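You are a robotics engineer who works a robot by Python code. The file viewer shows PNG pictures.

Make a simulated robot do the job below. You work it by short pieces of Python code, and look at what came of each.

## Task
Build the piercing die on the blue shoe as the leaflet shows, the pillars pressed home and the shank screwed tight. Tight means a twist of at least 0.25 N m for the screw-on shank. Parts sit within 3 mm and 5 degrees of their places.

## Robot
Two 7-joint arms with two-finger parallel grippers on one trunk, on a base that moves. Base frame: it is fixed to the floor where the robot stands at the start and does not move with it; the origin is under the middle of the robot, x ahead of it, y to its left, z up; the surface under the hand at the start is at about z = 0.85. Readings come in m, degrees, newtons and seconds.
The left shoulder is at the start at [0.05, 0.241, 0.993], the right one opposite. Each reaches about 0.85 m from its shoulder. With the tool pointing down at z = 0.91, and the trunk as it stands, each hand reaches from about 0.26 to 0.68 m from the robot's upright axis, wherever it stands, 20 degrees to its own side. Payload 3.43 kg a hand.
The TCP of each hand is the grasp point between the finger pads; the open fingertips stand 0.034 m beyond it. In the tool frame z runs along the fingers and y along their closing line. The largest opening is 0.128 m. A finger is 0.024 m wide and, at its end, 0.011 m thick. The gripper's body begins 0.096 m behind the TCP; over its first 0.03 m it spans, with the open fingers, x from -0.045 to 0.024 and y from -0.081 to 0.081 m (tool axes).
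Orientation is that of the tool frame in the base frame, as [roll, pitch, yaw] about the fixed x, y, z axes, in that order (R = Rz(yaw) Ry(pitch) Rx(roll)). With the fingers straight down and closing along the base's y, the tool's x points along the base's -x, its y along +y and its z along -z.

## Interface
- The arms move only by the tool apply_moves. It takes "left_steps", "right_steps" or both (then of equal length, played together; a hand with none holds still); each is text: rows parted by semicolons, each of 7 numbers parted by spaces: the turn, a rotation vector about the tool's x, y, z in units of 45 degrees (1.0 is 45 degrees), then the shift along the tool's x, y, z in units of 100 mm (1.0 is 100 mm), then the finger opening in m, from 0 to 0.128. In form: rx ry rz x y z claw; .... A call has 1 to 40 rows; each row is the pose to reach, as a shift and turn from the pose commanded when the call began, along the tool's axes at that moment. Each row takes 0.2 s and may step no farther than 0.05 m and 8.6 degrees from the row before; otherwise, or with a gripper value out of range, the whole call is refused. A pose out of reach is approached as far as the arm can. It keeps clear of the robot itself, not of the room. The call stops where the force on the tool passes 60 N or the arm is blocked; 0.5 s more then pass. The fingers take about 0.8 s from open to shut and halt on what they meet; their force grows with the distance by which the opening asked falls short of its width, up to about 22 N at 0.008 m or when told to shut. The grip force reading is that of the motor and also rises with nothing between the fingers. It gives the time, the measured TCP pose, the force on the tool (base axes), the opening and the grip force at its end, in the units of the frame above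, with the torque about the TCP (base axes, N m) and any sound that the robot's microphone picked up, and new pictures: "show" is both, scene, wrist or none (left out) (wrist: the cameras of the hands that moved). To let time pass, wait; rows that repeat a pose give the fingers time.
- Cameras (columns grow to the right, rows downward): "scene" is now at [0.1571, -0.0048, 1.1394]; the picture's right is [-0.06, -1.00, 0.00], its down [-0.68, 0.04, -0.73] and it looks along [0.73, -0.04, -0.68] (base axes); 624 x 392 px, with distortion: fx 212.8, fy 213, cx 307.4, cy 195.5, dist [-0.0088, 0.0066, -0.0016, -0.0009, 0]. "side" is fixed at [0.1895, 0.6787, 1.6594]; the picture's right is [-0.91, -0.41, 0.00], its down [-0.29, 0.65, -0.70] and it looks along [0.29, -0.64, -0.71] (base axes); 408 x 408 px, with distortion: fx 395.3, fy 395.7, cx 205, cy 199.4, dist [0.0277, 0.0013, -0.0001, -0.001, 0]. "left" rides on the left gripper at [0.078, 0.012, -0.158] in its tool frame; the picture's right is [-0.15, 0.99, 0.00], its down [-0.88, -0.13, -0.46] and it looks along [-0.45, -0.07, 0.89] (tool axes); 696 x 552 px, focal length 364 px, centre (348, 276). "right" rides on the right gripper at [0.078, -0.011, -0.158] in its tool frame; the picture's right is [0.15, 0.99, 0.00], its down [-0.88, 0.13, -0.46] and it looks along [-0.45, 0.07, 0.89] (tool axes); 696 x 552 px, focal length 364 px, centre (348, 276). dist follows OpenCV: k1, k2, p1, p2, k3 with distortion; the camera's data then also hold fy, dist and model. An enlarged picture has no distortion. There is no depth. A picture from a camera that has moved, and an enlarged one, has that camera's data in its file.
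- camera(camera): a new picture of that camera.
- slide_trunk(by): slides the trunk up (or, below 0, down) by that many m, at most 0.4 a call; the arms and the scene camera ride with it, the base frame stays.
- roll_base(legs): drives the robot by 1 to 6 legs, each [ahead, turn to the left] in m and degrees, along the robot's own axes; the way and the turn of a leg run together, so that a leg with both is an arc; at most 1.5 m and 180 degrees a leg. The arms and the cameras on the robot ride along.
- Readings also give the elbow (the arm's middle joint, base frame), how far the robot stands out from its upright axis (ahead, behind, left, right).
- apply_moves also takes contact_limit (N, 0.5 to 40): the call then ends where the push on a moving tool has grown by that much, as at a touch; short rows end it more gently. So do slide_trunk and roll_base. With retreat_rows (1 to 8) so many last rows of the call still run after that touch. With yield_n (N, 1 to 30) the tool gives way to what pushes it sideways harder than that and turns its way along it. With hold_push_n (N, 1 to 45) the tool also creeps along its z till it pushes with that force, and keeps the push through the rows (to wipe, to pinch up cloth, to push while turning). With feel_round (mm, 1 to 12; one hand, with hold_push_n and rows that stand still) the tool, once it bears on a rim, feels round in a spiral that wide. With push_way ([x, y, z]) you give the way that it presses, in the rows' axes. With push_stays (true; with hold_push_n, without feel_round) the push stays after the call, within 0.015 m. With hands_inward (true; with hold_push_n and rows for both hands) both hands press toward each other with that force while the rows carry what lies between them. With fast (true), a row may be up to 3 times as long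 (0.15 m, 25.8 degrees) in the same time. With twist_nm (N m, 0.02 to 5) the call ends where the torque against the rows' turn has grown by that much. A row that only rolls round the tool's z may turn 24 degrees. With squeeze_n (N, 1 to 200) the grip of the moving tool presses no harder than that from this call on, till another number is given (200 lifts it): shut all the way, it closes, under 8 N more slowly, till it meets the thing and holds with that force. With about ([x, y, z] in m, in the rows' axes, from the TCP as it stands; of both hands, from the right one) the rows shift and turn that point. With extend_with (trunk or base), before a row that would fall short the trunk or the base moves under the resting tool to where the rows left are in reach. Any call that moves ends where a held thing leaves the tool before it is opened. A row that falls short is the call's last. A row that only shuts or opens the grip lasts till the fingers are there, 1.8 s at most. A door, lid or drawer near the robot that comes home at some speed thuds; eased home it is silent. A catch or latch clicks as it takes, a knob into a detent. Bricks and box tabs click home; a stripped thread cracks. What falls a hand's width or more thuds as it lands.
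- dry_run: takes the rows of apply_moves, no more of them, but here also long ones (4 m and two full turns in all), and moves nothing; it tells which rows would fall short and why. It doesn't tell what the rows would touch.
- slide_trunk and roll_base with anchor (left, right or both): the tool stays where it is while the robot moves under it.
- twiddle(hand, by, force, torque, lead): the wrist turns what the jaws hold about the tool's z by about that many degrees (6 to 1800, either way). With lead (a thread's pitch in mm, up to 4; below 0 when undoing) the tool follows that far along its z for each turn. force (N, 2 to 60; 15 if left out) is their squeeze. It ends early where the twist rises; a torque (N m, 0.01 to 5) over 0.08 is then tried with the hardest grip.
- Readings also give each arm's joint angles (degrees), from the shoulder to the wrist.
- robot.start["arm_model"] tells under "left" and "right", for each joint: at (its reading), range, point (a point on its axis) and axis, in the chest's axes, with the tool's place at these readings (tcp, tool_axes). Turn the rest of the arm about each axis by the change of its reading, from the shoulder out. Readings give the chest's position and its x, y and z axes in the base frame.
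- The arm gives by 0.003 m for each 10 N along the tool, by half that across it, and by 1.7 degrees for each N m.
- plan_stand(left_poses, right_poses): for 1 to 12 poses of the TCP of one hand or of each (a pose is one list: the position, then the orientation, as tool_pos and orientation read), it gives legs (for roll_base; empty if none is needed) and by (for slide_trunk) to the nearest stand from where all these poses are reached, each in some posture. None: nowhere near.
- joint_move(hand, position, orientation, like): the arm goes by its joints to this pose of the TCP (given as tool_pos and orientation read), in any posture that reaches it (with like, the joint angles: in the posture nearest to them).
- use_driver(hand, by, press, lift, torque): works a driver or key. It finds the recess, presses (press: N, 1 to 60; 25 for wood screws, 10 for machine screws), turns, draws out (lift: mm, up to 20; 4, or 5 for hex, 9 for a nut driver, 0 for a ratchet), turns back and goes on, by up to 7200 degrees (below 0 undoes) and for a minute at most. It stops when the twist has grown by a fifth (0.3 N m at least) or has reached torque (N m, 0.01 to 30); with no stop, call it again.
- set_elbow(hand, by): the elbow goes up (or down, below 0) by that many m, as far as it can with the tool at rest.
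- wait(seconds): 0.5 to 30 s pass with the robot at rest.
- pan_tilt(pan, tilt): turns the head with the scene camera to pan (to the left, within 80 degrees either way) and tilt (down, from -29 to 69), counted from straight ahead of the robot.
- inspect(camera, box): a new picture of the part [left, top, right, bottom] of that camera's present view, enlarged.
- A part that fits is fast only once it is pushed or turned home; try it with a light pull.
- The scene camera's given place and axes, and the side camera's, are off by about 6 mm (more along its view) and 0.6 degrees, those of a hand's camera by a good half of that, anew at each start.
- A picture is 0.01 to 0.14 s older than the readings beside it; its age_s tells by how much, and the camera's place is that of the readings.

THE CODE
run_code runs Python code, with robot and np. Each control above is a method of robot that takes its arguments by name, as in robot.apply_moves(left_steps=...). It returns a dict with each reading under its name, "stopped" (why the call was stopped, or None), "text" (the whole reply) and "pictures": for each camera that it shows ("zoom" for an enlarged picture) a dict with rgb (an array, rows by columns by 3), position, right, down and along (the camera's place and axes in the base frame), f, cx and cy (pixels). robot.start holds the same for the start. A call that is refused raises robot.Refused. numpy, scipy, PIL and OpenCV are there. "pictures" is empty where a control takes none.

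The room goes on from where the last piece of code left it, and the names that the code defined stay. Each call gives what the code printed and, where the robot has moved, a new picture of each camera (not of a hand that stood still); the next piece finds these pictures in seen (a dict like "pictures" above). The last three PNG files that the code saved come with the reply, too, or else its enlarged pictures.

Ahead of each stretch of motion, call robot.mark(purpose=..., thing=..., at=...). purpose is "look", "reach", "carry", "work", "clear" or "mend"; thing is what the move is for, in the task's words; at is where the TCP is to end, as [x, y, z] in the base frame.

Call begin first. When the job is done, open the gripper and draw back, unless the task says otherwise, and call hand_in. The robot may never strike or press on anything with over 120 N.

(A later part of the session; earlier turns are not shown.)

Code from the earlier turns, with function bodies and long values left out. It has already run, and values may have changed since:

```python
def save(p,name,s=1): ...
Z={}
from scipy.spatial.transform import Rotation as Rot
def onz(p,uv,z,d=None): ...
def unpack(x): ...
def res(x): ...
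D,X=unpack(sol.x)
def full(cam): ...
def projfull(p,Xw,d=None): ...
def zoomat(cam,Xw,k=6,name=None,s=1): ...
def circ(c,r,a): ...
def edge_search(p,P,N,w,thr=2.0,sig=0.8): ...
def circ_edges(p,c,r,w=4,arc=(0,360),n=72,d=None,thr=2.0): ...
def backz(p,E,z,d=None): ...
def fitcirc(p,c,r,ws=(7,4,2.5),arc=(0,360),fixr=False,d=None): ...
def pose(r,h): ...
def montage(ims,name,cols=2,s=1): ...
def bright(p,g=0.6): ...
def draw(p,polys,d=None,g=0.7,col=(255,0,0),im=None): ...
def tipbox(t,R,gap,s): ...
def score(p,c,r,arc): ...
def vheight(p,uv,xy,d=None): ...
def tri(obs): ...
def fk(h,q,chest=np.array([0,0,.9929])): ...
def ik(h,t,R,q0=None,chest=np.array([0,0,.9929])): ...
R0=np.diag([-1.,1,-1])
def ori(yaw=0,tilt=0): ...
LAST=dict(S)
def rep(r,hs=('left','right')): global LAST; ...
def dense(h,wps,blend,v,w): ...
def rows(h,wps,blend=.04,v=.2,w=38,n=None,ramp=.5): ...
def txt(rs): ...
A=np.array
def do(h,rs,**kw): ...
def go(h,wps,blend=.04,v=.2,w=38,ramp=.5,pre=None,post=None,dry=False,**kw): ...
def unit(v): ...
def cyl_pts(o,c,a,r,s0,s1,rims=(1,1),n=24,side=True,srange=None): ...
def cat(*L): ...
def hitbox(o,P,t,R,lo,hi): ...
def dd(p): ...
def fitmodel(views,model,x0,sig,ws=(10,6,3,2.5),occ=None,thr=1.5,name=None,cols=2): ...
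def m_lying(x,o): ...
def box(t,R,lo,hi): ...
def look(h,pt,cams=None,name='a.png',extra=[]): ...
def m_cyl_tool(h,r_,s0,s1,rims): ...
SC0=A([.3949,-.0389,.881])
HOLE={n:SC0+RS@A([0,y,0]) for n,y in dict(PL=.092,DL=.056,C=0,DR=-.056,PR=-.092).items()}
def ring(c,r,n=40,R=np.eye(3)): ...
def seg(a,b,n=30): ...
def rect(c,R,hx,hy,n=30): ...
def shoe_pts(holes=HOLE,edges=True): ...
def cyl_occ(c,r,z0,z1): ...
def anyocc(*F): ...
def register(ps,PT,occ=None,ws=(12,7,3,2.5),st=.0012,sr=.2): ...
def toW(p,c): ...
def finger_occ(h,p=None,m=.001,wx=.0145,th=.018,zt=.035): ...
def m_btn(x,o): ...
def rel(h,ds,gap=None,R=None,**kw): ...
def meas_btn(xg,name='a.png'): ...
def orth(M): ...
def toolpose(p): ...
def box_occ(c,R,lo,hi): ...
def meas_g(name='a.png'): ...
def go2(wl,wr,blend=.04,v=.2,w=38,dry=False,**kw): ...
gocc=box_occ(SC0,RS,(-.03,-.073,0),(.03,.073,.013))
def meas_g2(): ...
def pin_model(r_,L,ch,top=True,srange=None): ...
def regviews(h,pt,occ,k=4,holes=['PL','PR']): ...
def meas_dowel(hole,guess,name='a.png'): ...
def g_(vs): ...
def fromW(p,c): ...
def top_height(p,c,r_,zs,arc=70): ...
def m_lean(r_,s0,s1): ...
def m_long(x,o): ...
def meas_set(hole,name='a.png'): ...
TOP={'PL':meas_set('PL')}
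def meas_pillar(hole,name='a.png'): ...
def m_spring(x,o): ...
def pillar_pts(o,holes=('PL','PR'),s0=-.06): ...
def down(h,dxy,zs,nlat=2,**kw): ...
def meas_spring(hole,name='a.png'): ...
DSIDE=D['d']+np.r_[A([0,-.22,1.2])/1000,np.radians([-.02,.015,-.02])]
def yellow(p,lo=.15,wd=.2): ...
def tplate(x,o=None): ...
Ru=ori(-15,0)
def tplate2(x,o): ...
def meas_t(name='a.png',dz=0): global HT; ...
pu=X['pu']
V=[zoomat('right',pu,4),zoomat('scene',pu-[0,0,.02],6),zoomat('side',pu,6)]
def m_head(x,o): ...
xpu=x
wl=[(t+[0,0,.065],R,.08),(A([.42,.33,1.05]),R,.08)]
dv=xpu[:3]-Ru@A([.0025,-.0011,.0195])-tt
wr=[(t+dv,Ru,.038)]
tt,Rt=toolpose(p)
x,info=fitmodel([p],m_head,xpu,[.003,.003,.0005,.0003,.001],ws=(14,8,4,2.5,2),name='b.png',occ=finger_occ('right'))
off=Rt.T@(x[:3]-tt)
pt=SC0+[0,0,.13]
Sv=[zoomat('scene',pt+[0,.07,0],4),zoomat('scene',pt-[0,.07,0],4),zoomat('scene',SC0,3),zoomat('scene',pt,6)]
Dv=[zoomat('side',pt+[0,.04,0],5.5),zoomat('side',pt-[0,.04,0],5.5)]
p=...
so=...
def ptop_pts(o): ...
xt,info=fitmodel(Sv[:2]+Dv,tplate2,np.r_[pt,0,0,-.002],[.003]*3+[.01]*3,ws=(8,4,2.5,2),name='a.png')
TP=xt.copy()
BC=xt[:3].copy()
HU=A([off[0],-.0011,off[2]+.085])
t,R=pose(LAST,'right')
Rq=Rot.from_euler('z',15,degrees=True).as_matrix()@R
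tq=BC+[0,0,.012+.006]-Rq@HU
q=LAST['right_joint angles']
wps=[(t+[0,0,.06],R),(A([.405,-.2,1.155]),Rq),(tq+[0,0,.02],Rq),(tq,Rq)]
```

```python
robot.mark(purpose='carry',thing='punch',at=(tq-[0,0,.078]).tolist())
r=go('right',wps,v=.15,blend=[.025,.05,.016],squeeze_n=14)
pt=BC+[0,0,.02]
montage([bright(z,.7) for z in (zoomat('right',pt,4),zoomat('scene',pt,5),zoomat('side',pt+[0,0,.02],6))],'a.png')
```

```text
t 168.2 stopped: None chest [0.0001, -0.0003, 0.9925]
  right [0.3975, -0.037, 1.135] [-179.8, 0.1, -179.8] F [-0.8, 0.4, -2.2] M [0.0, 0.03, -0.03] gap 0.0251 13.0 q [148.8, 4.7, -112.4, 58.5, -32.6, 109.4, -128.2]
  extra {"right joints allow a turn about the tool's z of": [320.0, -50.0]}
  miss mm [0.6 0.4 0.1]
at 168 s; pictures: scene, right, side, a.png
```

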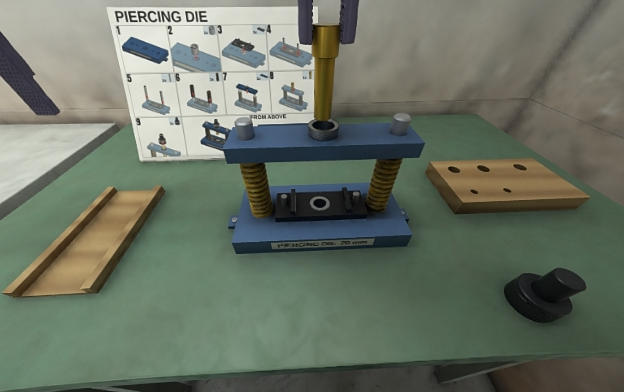

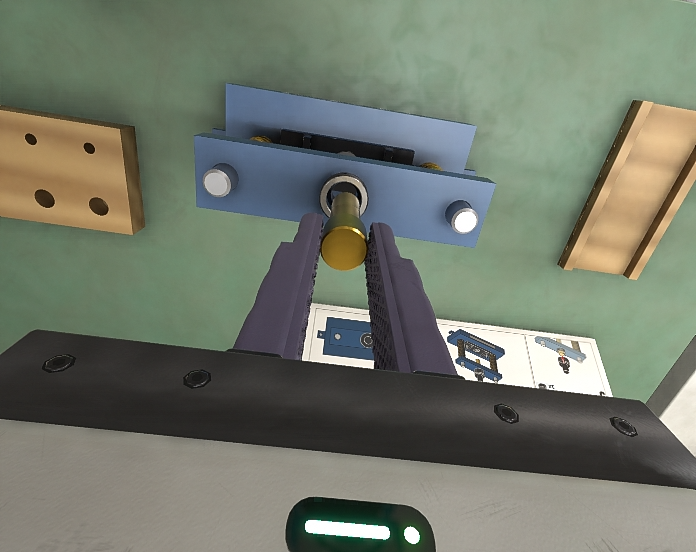

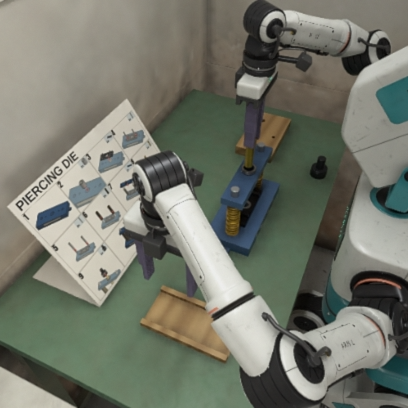

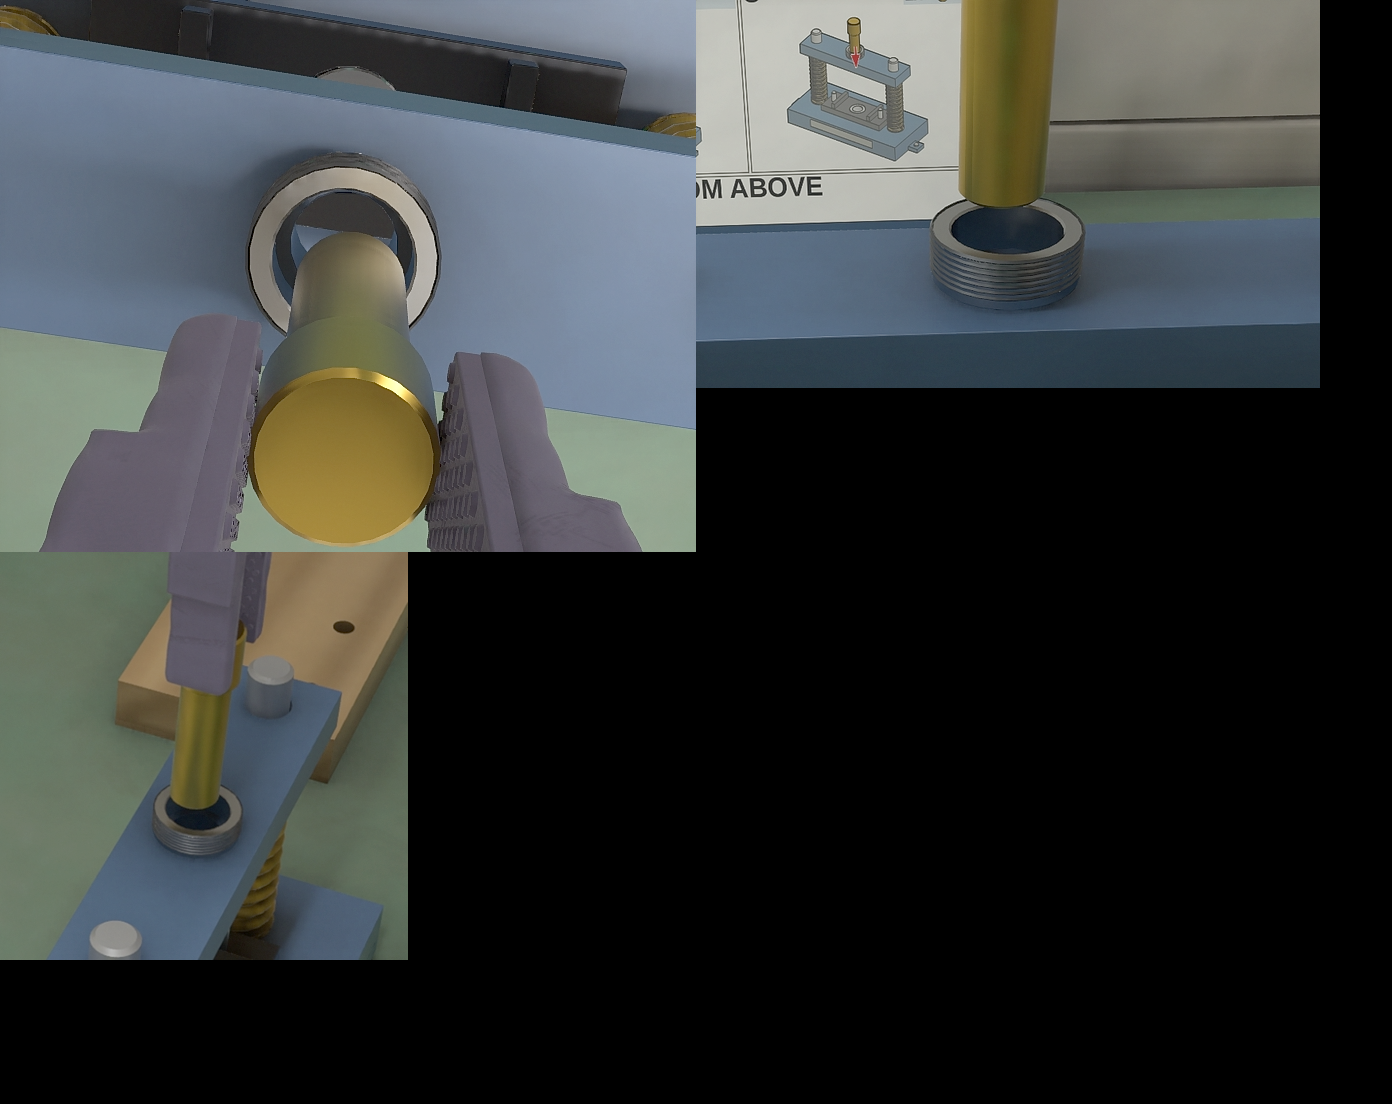

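```python
UP=A([0,0,1.])
def m_boss(x,o): return cat(cyl_pts(o,x[:3],UP,x[3],0,0,(0,2),side=False),cyl_pts(o,x[:3],UP,x[4],0,0,(0,1),side=False))
xb_,info=fitmodel([Sv[3]]+Dv,m_boss,np.r_[BC+[0,0,.012],.0178,.0139],[.001]*5,ws=(4,2.5,2)); print('boss',(xb_[:3]-BC)*1000,xb_[3:],info)
RT=Rot.from_euler('xyz',TP[3:6]).as_matrix()
def top_pts(o): return cat(rect(BC,RT,.0268,.1138,60),m_boss(xb_,o),ptop_pts(o))
def topviews(pt,occ,k=4):
    Rv=[zoomat('right',pt,k),zoomat('right',pt,1.7)]; Sv=[zoomat('scene',pt,5),zoomat('scene',pt+[0,0,.02],2.5)]; Dv=[zoomat('side',pt+[0,0,.01],6),zoomat('side',pt,4)]
    for V in (Rv,Sv,Dv): register(V,top_pts(V[0]['position']),occ,ws=(20,12,6,3,2) if V is Rv else (8,4,2.5,2))
    return Rv,Sv,Dv
occ=anyocc(finger_occ('right',wx=.017,zt=.038),cyl_occ(BC+[.001,.001,0],.0115,1.028,1.12))
Rv,Sv2,Dv2=topviews(BC+[0,0,.025],occ)
tt,Rt=toolpose(Rv[0]); g=toW(Rv[0],tt+Rt@HU); print((g-BC)*1000)
mp=pin_model(.00995,.085,.0005,top=False,srange=(.003,.055))
for V in (Sv2+Dv2[:1],Rv[:1]+Sv2+Dv2[:1]):
    x,info=fitmodel(V,mp,np.r_[g,0,0],[.003]*3+[.01]*2,ws=(14,8,4,2.5,2),occ=finger_occ('right',Rv[0],wx=.017,zt=.038),name='a.png'); print((x[:3]-BC)*1000,np.degrees(x[3:]),info)
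```

```text
boss [ 0.0859 -0.1005 12.0902] [0.0183 0.0137] n 132 med 0.13 px inl 0.95
reg r [0.21 0.71 1.03] [0.11 0.11 0.05] n 319 med 0.18 inl 0.92
reg s [-0.09 -0.39  0.52] [-0.04  0.   -0.09] n 386 med 0.16 inl 0.97
reg d [ 0.02 -0.04  0.88] [-0.01  0.02 -0.11] n 481 med 0.15 inl 0.94
[ 1.7846  1.333  16.798 ]
[ 1.8887  1.4483 20.1301] [-0.0043  0.111 ] n 188 med 0.39 px inl 0.94
[ 1.8568  1.4842 20.1488] [0.1298 0.1637] n 237 med 0.37 px inl 0.94
at 168 s; pictures: a.png
```

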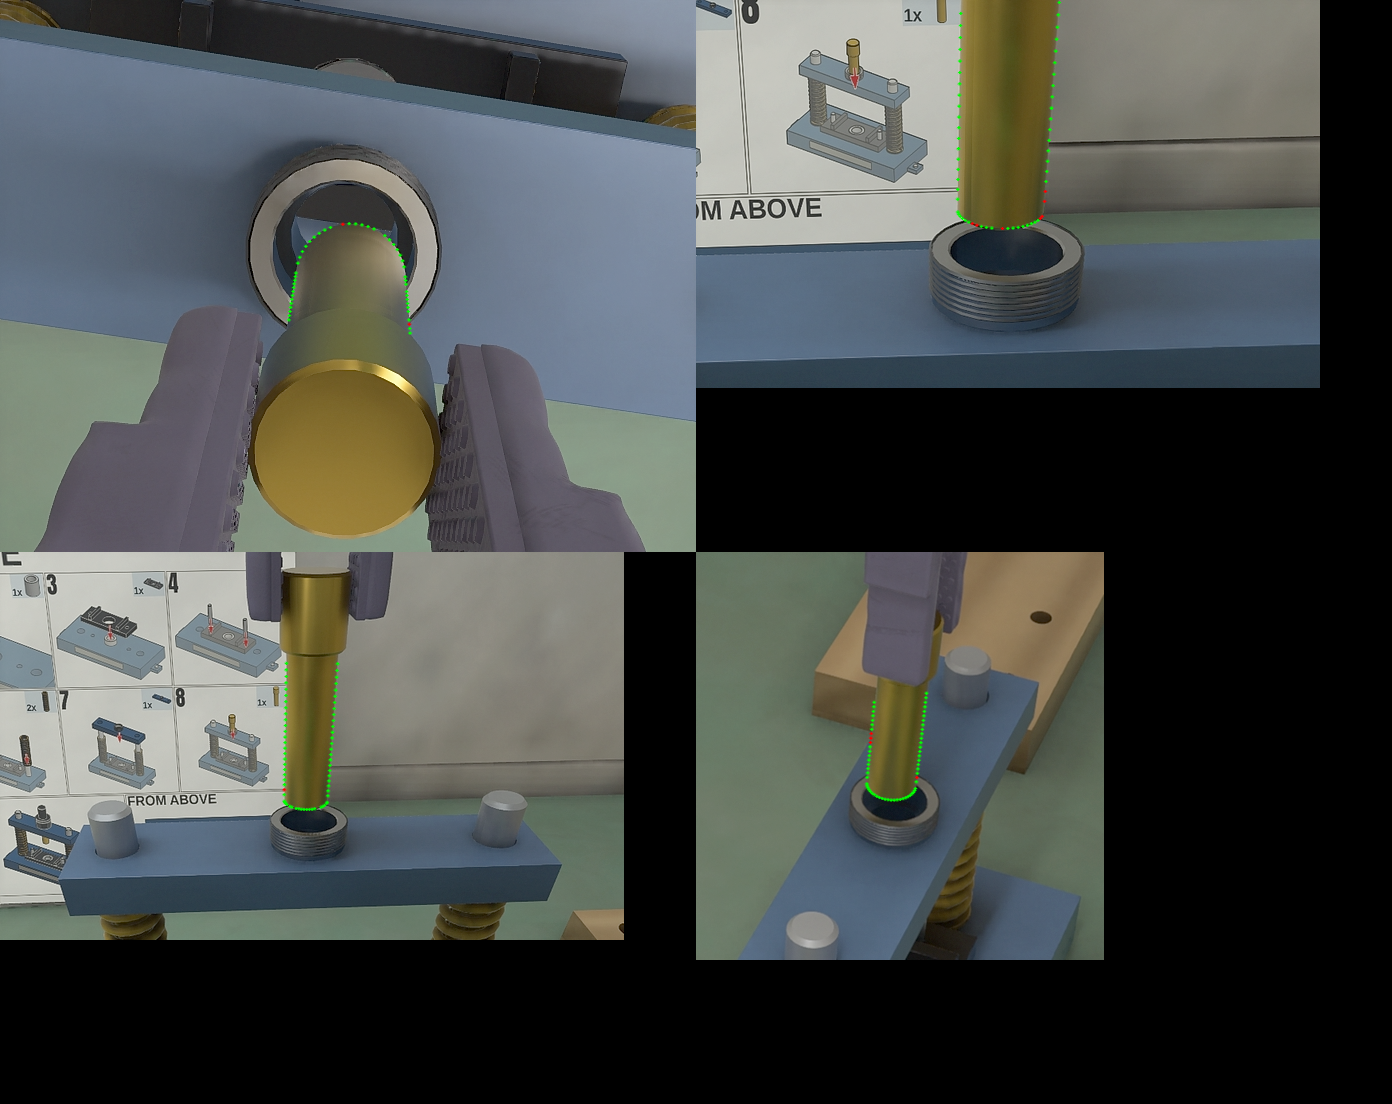

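```python
z0=tt[2]; HU=fromW(Rv[0],x[:3])
r=down('right',(-1.8,-1.53),[2,6,11,15,17.5,19.5,21.5,23.5,26,30,45,60,65,67.5,70,73,76,78,80,82],contact_limit=5)
pt=BC+[0,0,.0]
V=(zoomat('right',pt,4),zoomat('scene',pt,3.5),zoomat('side',pt+[0,0,.02],6)); print('tip',20.1+(toolpose(V[0])[0][2]-z0)*1000)
montage([bright(z,.7) for z in V],'a.png')
```

```text
t 173.7 stopped: stopped in row 20 (right hand): the force on the tool changed by as much as was asked; the commanded pose now lies on the row's line, as far along as the tool got chest [0.0001, -0.0002, 0.9923]
  right [0.3954, -0.0389, 1.0554] [-179.8, 0.0, -179.9] F [0.0, 0.0, -2.8] M [0.0, 0.0, -0.02] gap 0.0251 13.1 q [146.5, 11.0, -113.5, 77.8, -35.0, 95.9, -122.6]
  extra {"right joints allow a turn about the tool's z of": [310.0, -60.0], 'stopped in row 20 (right hand)': "the force on the tool changed by as much as was asked; the commanded pose now lies on the row's line, as far along as the tool got"}
  miss mm [-0.3 -0.4  2.4]
tip -58.70475581369883
at 174 s; pictures: scene, right, side, a.png
```

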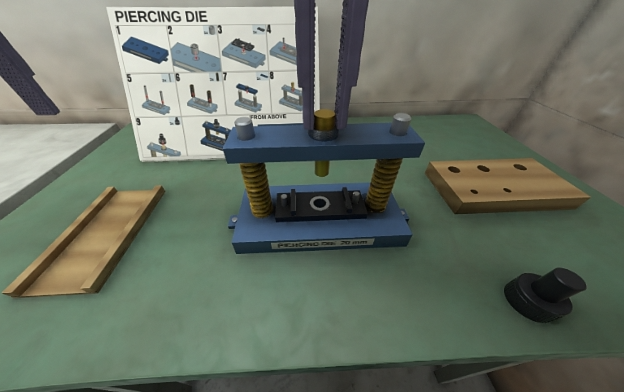

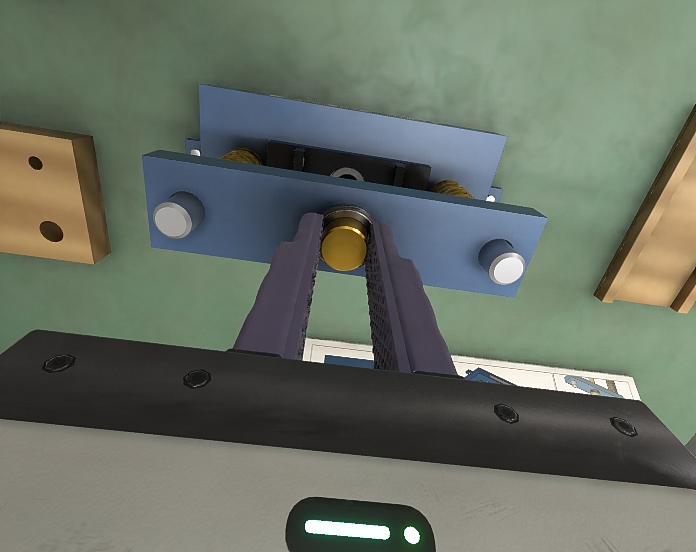

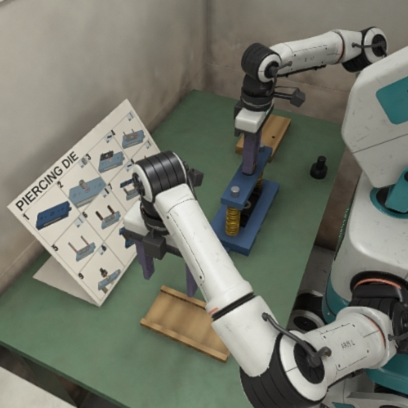

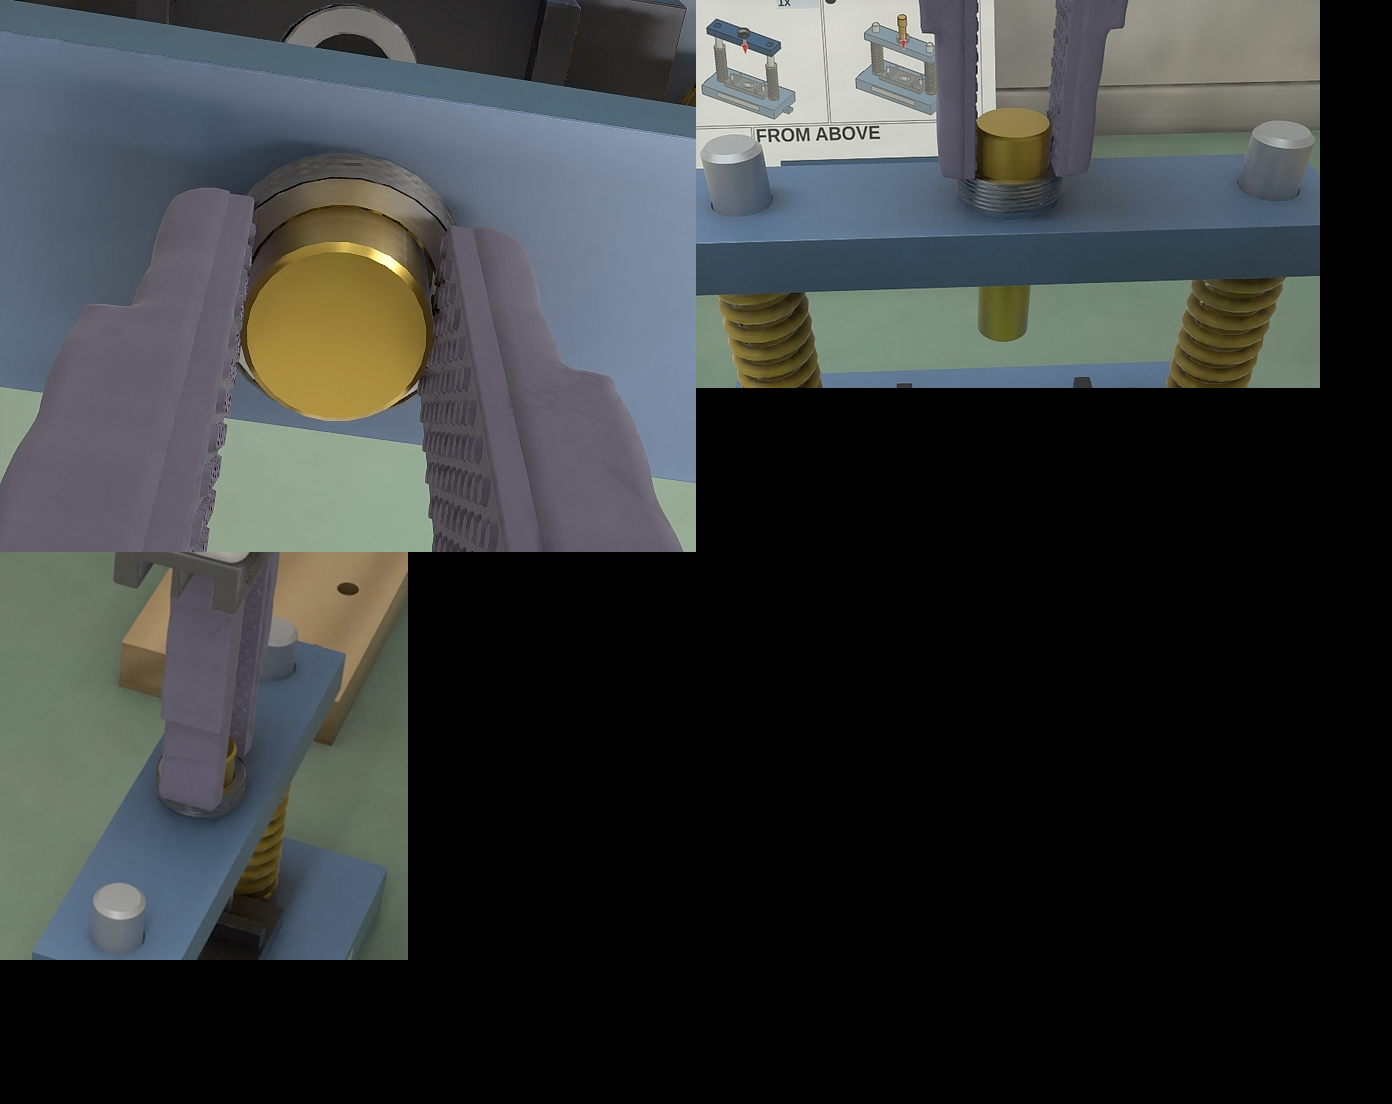

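```python
robot.mark(purpose='clear',thing='punch',at=[.395,-.039,1.09])
r=do('right',[np.r_[np.zeros(6),.044]])
z=zoomat('scene',BC+[0,0,.0],4); register([z],top_pts(z['position']),anyocc(finger_occ('right',wx=.017,zt=.038),cyl_occ(BC,.014,1.02,1.04)),ws=(8,4,2.5,2))
print('punch head top',top_height(z,BC,.0125,np.arange(.018,.03,.0002)))
ims=[]
def m_shank(x,o): return cat(cyl_pts(o,x[:3],UP,x[3],0,x[4],(1,2)),cyl_pts(o,x[:3],UP,x[5],x[4]+.001,x[6],(0,2)))
V=[Z['s_shank'],Z['l_shank'],Z['r_shank'],zoomat('side',X['sh']-[0,0,.03],6)]; V[3]['d']=DSIDE
xsh,info=fitmodel(V,m_shank,[.2471,-.2889,.8515,.024,.031,.0125,.062],[.002,.002,.001,.002,.003,.001,.002],ws=(20,14,8,5,3),name='a.png'); print(xsh,info)
t,R=pose(LAST,'right')
for yw in (0,-30):
    Rh=ori(yw,0); Gh=A([xsh[0],xsh[1],.890])-Rh@A([.0031,-.0011,0])
    wps=[(t+[0,0,.04],R,.05),(A([.31,-.15,1.085]),ori(yw/2,0),.07),(Gh+[0,0,.09],Rh,.072),(Gh,Rh,.072)]
    r=go('right',wps,blend=[.02,.05,.03],dry=True)
```

```text
t 174.2 stopped: None chest [0.0, -0.0002, 0.9924]
  right [0.3954, -0.0389, 1.0555] [-179.8, 0.0, -179.9] F [0.1, 0.2, -0.3] M [0.02, 0.03, 0.02] gap 0.0439 0.1 q [146.5, 11.0, -113.5, 77.8, -35.1, 95.8, -122.6]
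  extra {'left_mean force': [0.07, 0.23, -0.11], 'right_mean force': [0.17, -0.31, -0.75], "right joints allow a turn about the tool's z of": [310.0, -60.0]}
  miss mm [0.  0.  0.1]
reg s [-0.29 -0.37  0.68] [-0.01  0.07 -0.07] n 158 med 0.15 inl 0.97
punch head top (np.float64(23.4), np.float64(10.8))
[ 0.2473 -0.2886  0.8517  0.024   0.0271  0.0125  0.0623] n 623 med 0.65 px inl 0.67
14 rows: every row is in reach
14 rows: every row is in reach
at 174 s; pictures: scene, right, side, a.png
```

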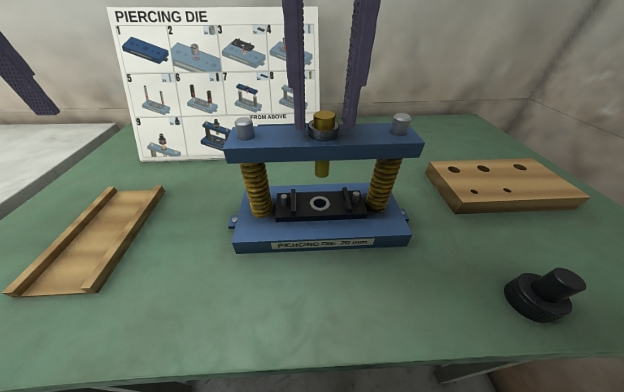

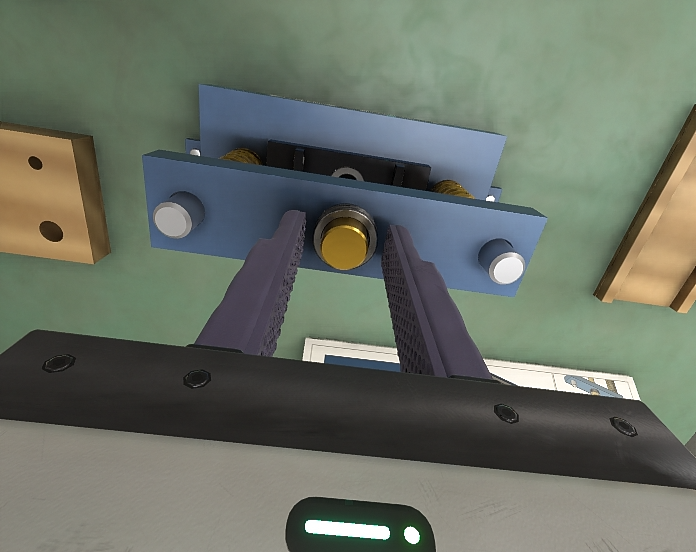

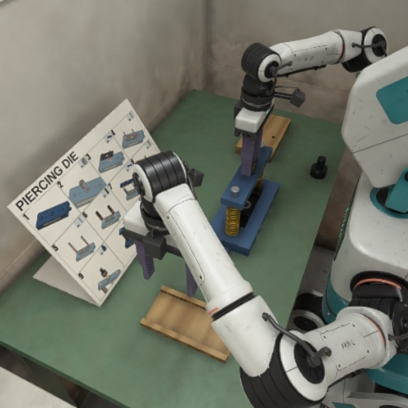

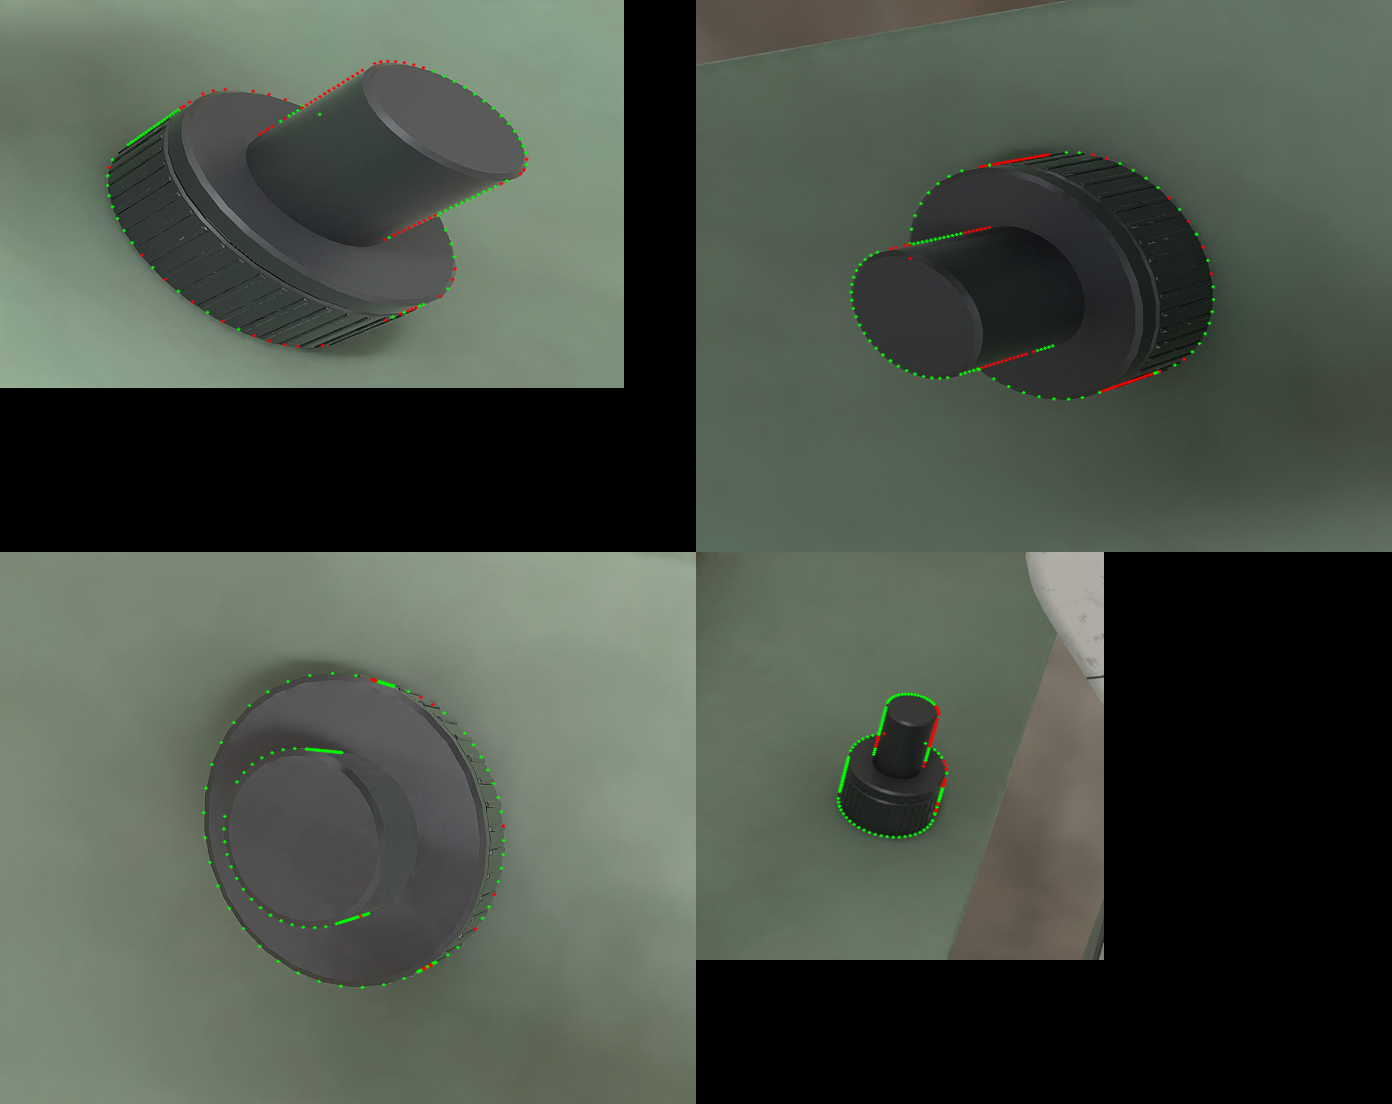

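```python
Rh=ori(0,0); Gh=A([xsh[0],xsh[1],.889])-Rh@A([.0031,-.0011,0])
wps=[(t+[0,0,.042],R,.05),(A([.31,-.15,1.085]),Rh,.07),(Gh+[0,0,.095],Rh,.072),(Gh+[0,0,.036],Rh,.072)]
robot.mark(purpose='reach',thing='shank',at=Gh.tolist())
r=go('right',wps,blend=[.018,.05,.03])
p=zoomat('right',X['sh']-[0,0,.02],3); tt,Rt=toolpose(p)
x,info=fitmodel([p],m_shank,xsh,[.002,.002,.001,.0001,.0001,.0001,.0001],ws=(20,14,8,5,3),name='a.png',occ=finger_occ('right')); print(x,info,tt,Rot.from_matrix(Rt@R0.T).as_rotvec(degrees=True))
```

```text
t 177.2 stopped: None chest [0.0, -0.0002, 0.9919]
  right [0.2496, -0.2873, 0.9243] [-180.0, -0.1, -179.7] F [-0.1, -0.3, -0.3] M [0.02, 0.0, 0.0] gap 0.0723 0.0 q [148.9, 75.1, -110.4, 136.0, -53.0, 104.8, -117.0]
  extra {"right joints allow a turn about the tool's z of": [290.0, -50.0]}
  miss mm [-0.8  0.2 -0.7]
[ 0.2457 -0.2887  0.8525  0.0241  0.0271  0.0125  0.0623] n 149 med 0.49 px inl 0.68 [ 0.249  -0.2861  0.9255] [-0.052   0.1609  0.2318]
at 177 s; pictures: scene, right, side, a.png
```

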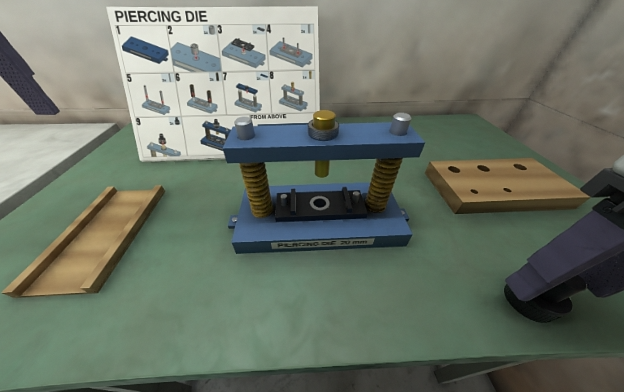

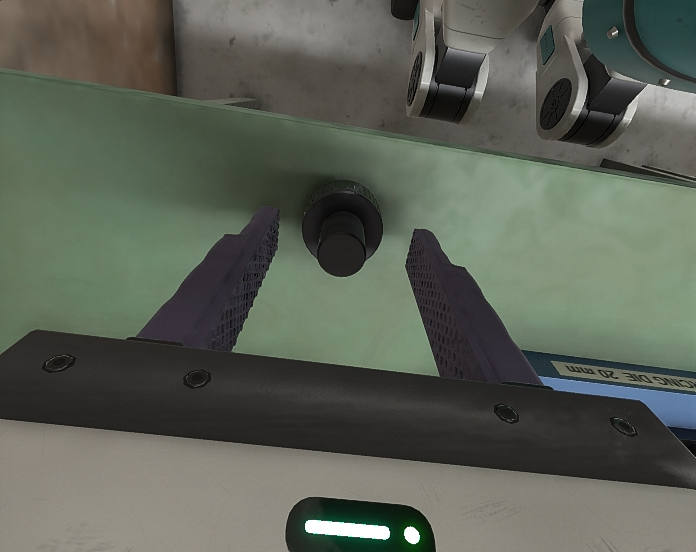

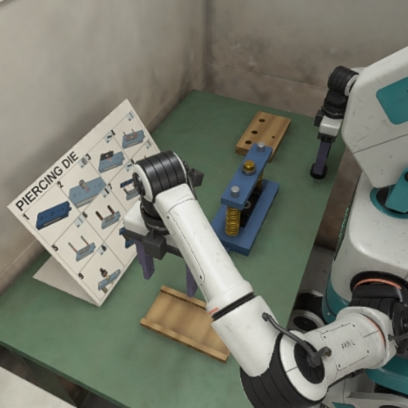

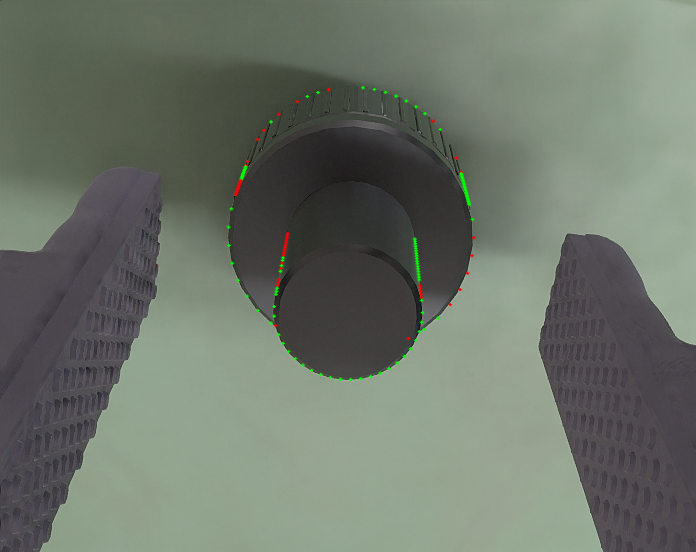

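```python
dv=x[:3]-R0@A([.0031,-.0011,.040])-tt; print(dv)
r=rel('right',dv,gap=.06,R=R0,v=.06,ramp=.3)
r=do('right',[np.r_[np.zeros(6),.038]],squeeze_n=7)
p=zoomat('right',X['sh']-[0,0,.02],2.6); tt,Rt=toolpose(p)
x,info=fitmodel([p],m_shank,x,[.002,.002,.001,.0001,.0001,.0001,.0001],ws=(20,14,8,5,3),name='a.png',occ=finger_occ('right')); HK=Rt.T@(x[:3]-tt); print(HK,info,Rot.from_matrix(Rt@R0.T).as_rotvec(degrees=True))
t,R=pose(LAST,'right')
for yw in (0,30):
    Rq=Rot.from_euler('z',yw,degrees=True).as_matrix()@R; tq=BC+[0,0,.024+.006]-Rq@HK
    wps=[(t+[0,0,.06],R),(A([.31,-.15,1.098]),Rq),(tq+[0,0,.018],Rq),(tq,Rq)]
    r=go('right',wps,blend=[.03,.05,.015],dry=True)
# is a long clockwise stroke at the boss in reach?
rs=[np.r_[0,0,0,R.T@(P-t)*10,.038] for P in (t+[0,0,.06],A([.31,-.15,1.098]),tq-[0,0,.025])]
rs+= [np.r_[0,0,a/45,rs[-1][3:]] for a in (-30,0,45,90,135,179,225,270)]
print(robot.dry_run(right_steps=txt(rs))['text'])
```

```text
[-0.0002 -0.0015 -0.033 ]
t 178.6 stopped: None chest [0.0, -0.0002, 0.9919]
  right [0.2498, -0.2885, 0.8923] [180.0, 0.3, 179.9] F [0.1, 0.7, 0.5] M [-0.02, -0.02, 0.01] gap 0.0612 0.0 q [145.0, 78.1, -112.0, 140.4, -58.6, 101.8, -116.3]
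  extra {"right joints allow a turn about the tool's z of": [290.0, -50.0]}
  miss mm [0.4 0.3 1. ]
t 180.2 stopped: None chest [0.0, -0.0002, 0.9919]
  right [0.2501, -0.2884, 0.8924] [180.0, 0.3, 179.8] F [-0.3, 0.6, -0.5] M [-0.02, 0.01, 0.01] gap 0.0479 6.9 q [145.0, 78.2, -111.9, 140.3, -58.5, 101.9, -116.4]
  extra {'left_mean force': [0.09, -0.28, 0.31], 'right_mean force': [-0.02, -0.18, -0.07], "right joints allow a turn about the tool's z of": [290.0, -50.0]}
  miss mm [0.3 0.1 0.1]
[ 0.003  -0.0014  0.0414] n 116 med 0.59 px inl 0.65 [ 0.105  -0.3371 -0.3008]
13 rows: every row is in reach
13 rows: every row is in reach
every row is in reach
at 180 s; pictures: scene, right, side, a.png
```

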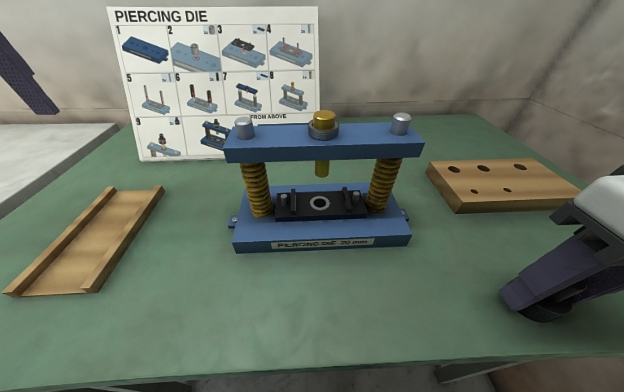

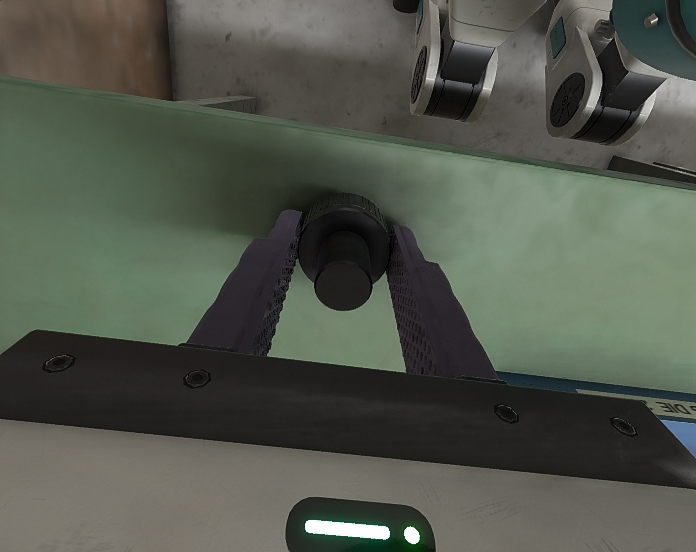

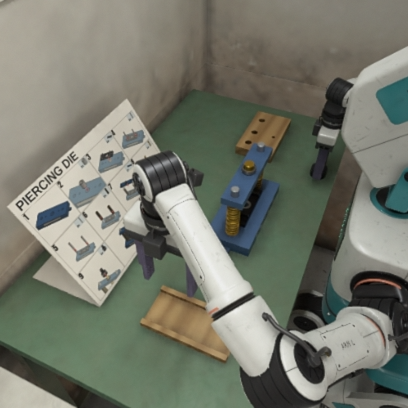

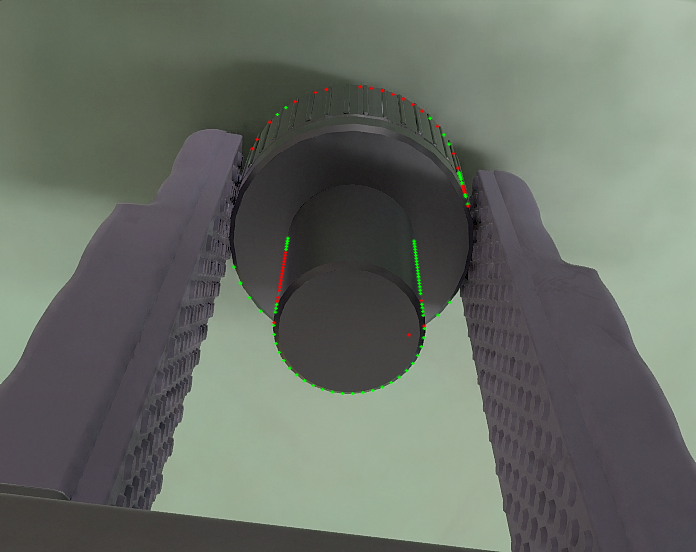

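```python
Rq=Rot.from_rotvec([0,-.15,0],degrees=True).as_matrix()@R0; tq=BC+[0,0,.024+.005]-Rq@HK+[-.001,-.001,0]
wps=[(t+[0,0,.06],R),(A([.31,-.15,1.098]),Rq),(tq+[0,0,.018],Rq),(tq,Rq)]
robot.mark(purpose='carry',thing='shank',at=(tq-[0,0,.02]).tolist())
r=go('right',wps,v=.16,blend=[.03,.05,.015],squeeze_n=200)
def m_shank2(x,o):
    a=Rot.from_euler('xy',x[3:5]).as_matrix()[:,2]
    return cat(cyl_pts(o,x[:3],a,.024,0,.0271,(1,2)),cyl_pts(o,x[:3],a,.0125,.029,.0623,(0,2)))
def meas_shank(name='a.png'):
    t,R=pose(LAST,'right'); c=t+R@HK
    occ=anyocc(finger_occ('right',wx=.017,zt=.038),cyl_occ(c,.027,c[2]-.002,c[2]+.03),cyl_occ(c,.015,c[2],c[2]+.065),cyl_occ(BC,.0135,1.024,1.036))
    Rv,Sv2,Dv2=topviews(c+[0,0,.018],occ,2.6)
    tt,Rt=toolpose(Rv[0]); g=toW(Rv[0],tt+Rt@HK); print('guess',(g-BC)*1000)
    for V in (Sv2+Dv2[:1],Rv[:1]+Sv2+Dv2[:1]):
        x,info=fitmodel(V,m_shank2,np.r_[g,0,0],[.003]*3+[.01]*2,ws=(12,8,4,2.5,2),occ=finger_occ('right',Rv[0],wx=.016,zt=.036),name=name); print((x[:3]-BC)*1000,np.degrees(x[3:]),info)
    return x,tt
xk,tt=meas_shank()
```

```text
t 183.9 stopped: None chest [0.0001, -0.0002, 0.9928]
  right [0.3972, -0.0384, 1.0817] [179.7, -0.1, 179.8] F [0.4, 0.0, -3.9] M [-0.03, 0.01, 0.03] gap 0.0476 21.3 q [142.2, 11.5, -104.9, 72.6, -40.3, 102.9, -119.7]
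  extra {"right joints allow a turn about the tool's z of": [310.0, -60.0]}
  miss mm [ 0.9 -0.1  0.4]
reg r [-0.24  1.03  0.99] [-0.05  0.01  0.07] n 289 med 0.18 inl 0.92
reg s [-0.04 -0.35  0.52] [-0.03  0.02 -0.1 ] n 336 med 0.16 inl 0.96
reg d [-0.18  0.08  0.6 ] [ 0.    0.03 -0.08] n 280 med 0.14 inl 0.97
guess [ 1.6823 -0.7359 27.6049]
[ 1.1626 -0.7255 28.4403] [-0.1495  0.0273] n 199 med 0.50 px inl 0.87
[ 1.1008 -0.4551 28.3996] [0.4229 0.2464] n 309 med 0.47 px inl 0.83
at 184 s; pictures: scene, right, side, a.png
```

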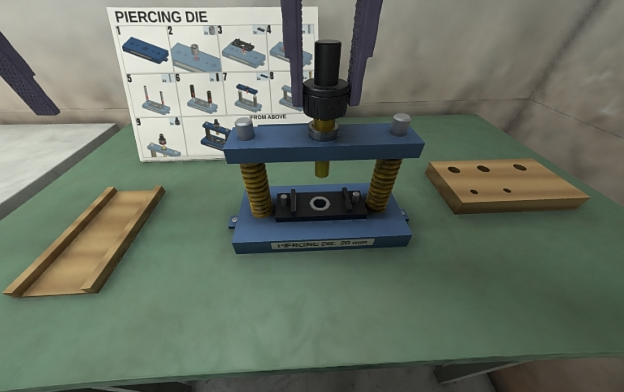

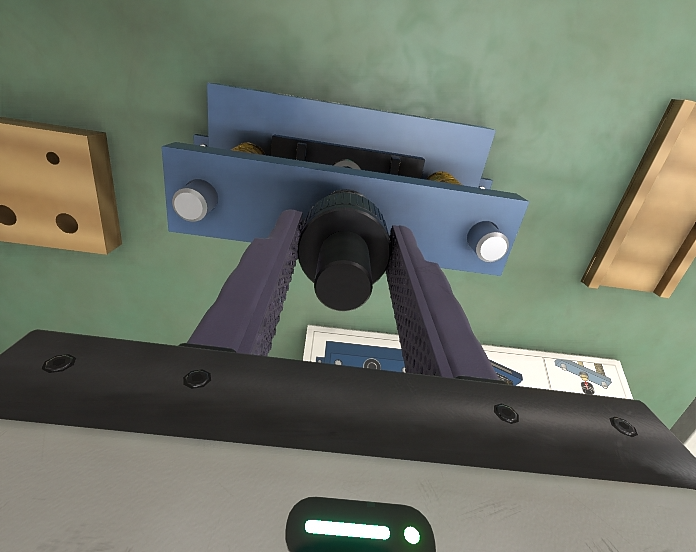

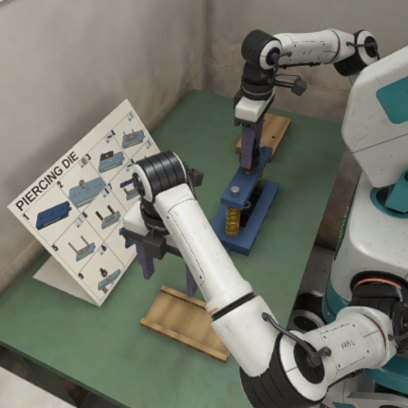

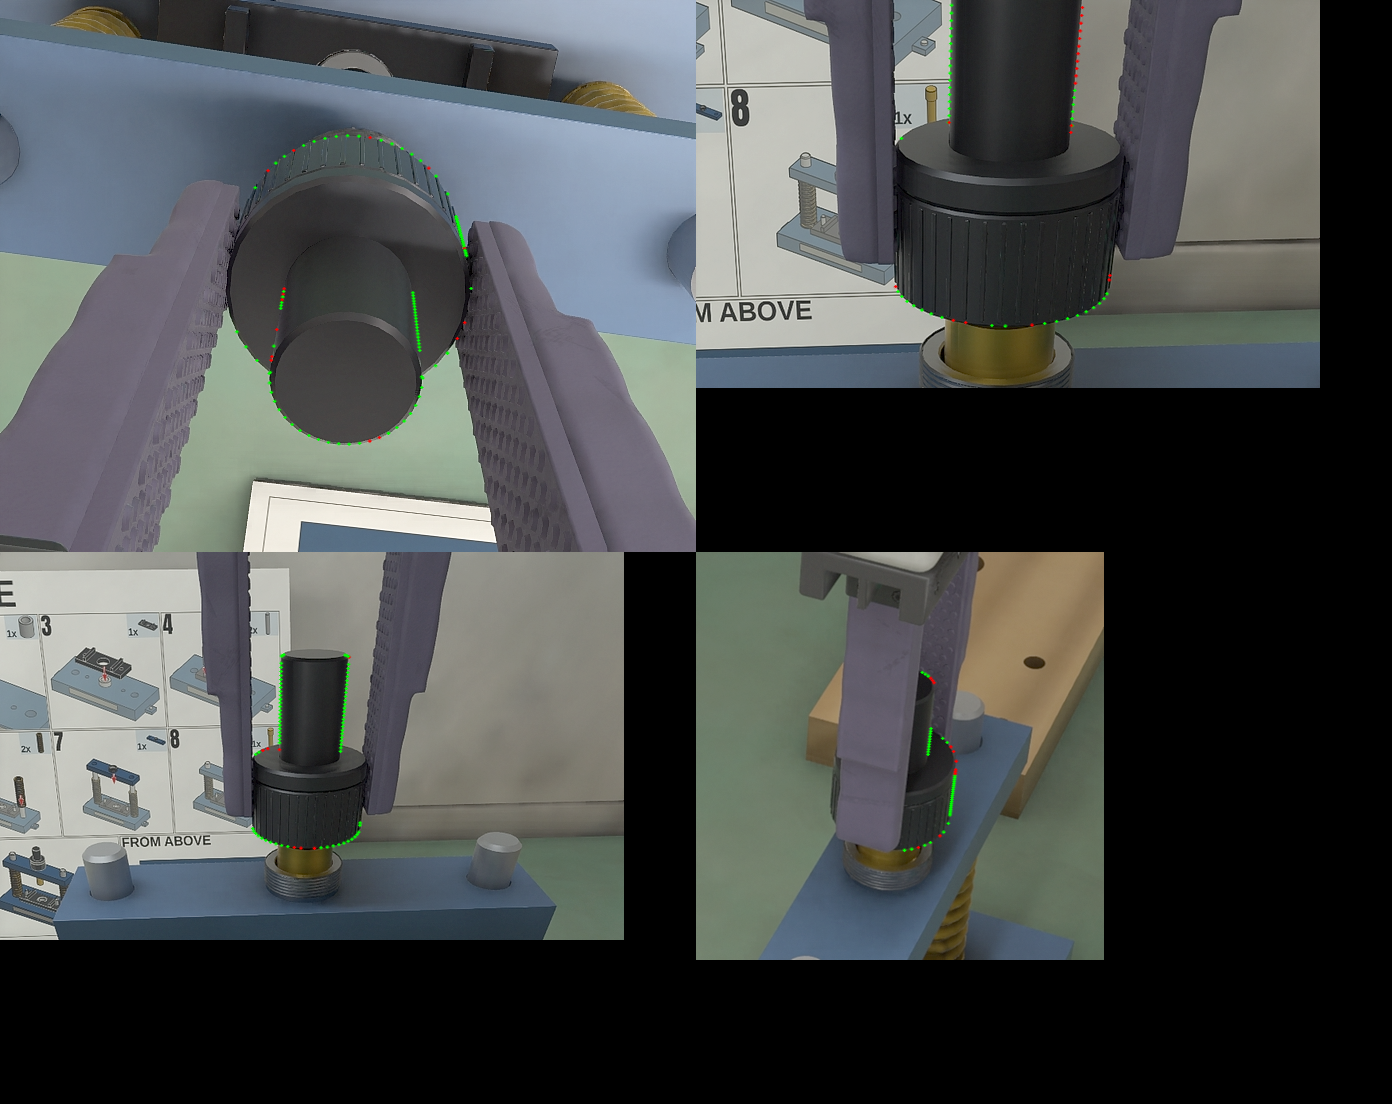

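```python
HK=HK+[.0005,0,-.0008]
r=down('right',(-1.05,.5),[2,5,9,12,14,16,18,20,22,24,26,28,30],contact_limit=6)
xk,tt=meas_shank()
```

```text
t 186.6 stopped: stopped in row 11 (right hand): the force on the tool changed by as much as was asked; the commanded pose now lies on the row's line, as far along as the tool got chest [0.0001, -0.0002, 0.9927]
  right [0.3967, -0.0385, 1.0608] [179.9, 0.0, 179.9] F [-0.6, 0.4, -2.8] M [-0.07, -0.02, 0.0] gap 0.0476 21.1 q [141.0, 12.7, -104.8, 76.8, -41.4, 100.1, -118.0]
  extra {"right joints allow a turn about the tool's z of": [310.0, -60.0], 'stopped in row 11 (right hand)': "the force on the tool changed by as much as was asked; the commanded pose now lies on the row's line, as far along as the tool got"}
  miss mm [ 0.5 -0.6  9.1]
reg r [-0.19  0.12  0.82] [ 0.07 -0.03 -0.04] n 263 med 0.25 inl 0.95
reg s [-0.03 -0.46  0.54] [-0.04  0.02 -0.08] n 281 med 0.14 inl 0.98
reg d [-0.17  0.07  0.66] [-0.    0.03 -0.09] n 309 med 0.16 inl 0.94
guess [-0.0584 -0.1248  8.6689]
[ 1.0768 -0.3205  8.6873] [-0.1752 -0.0059] n 208 med 0.46 px inl 0.83
[0.05   0.0908 8.659 ] [ 0.205  -0.2033] n 321 med 0.51 px inl 0.81
at 187 s; pictures: scene, right, side, a.png
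```

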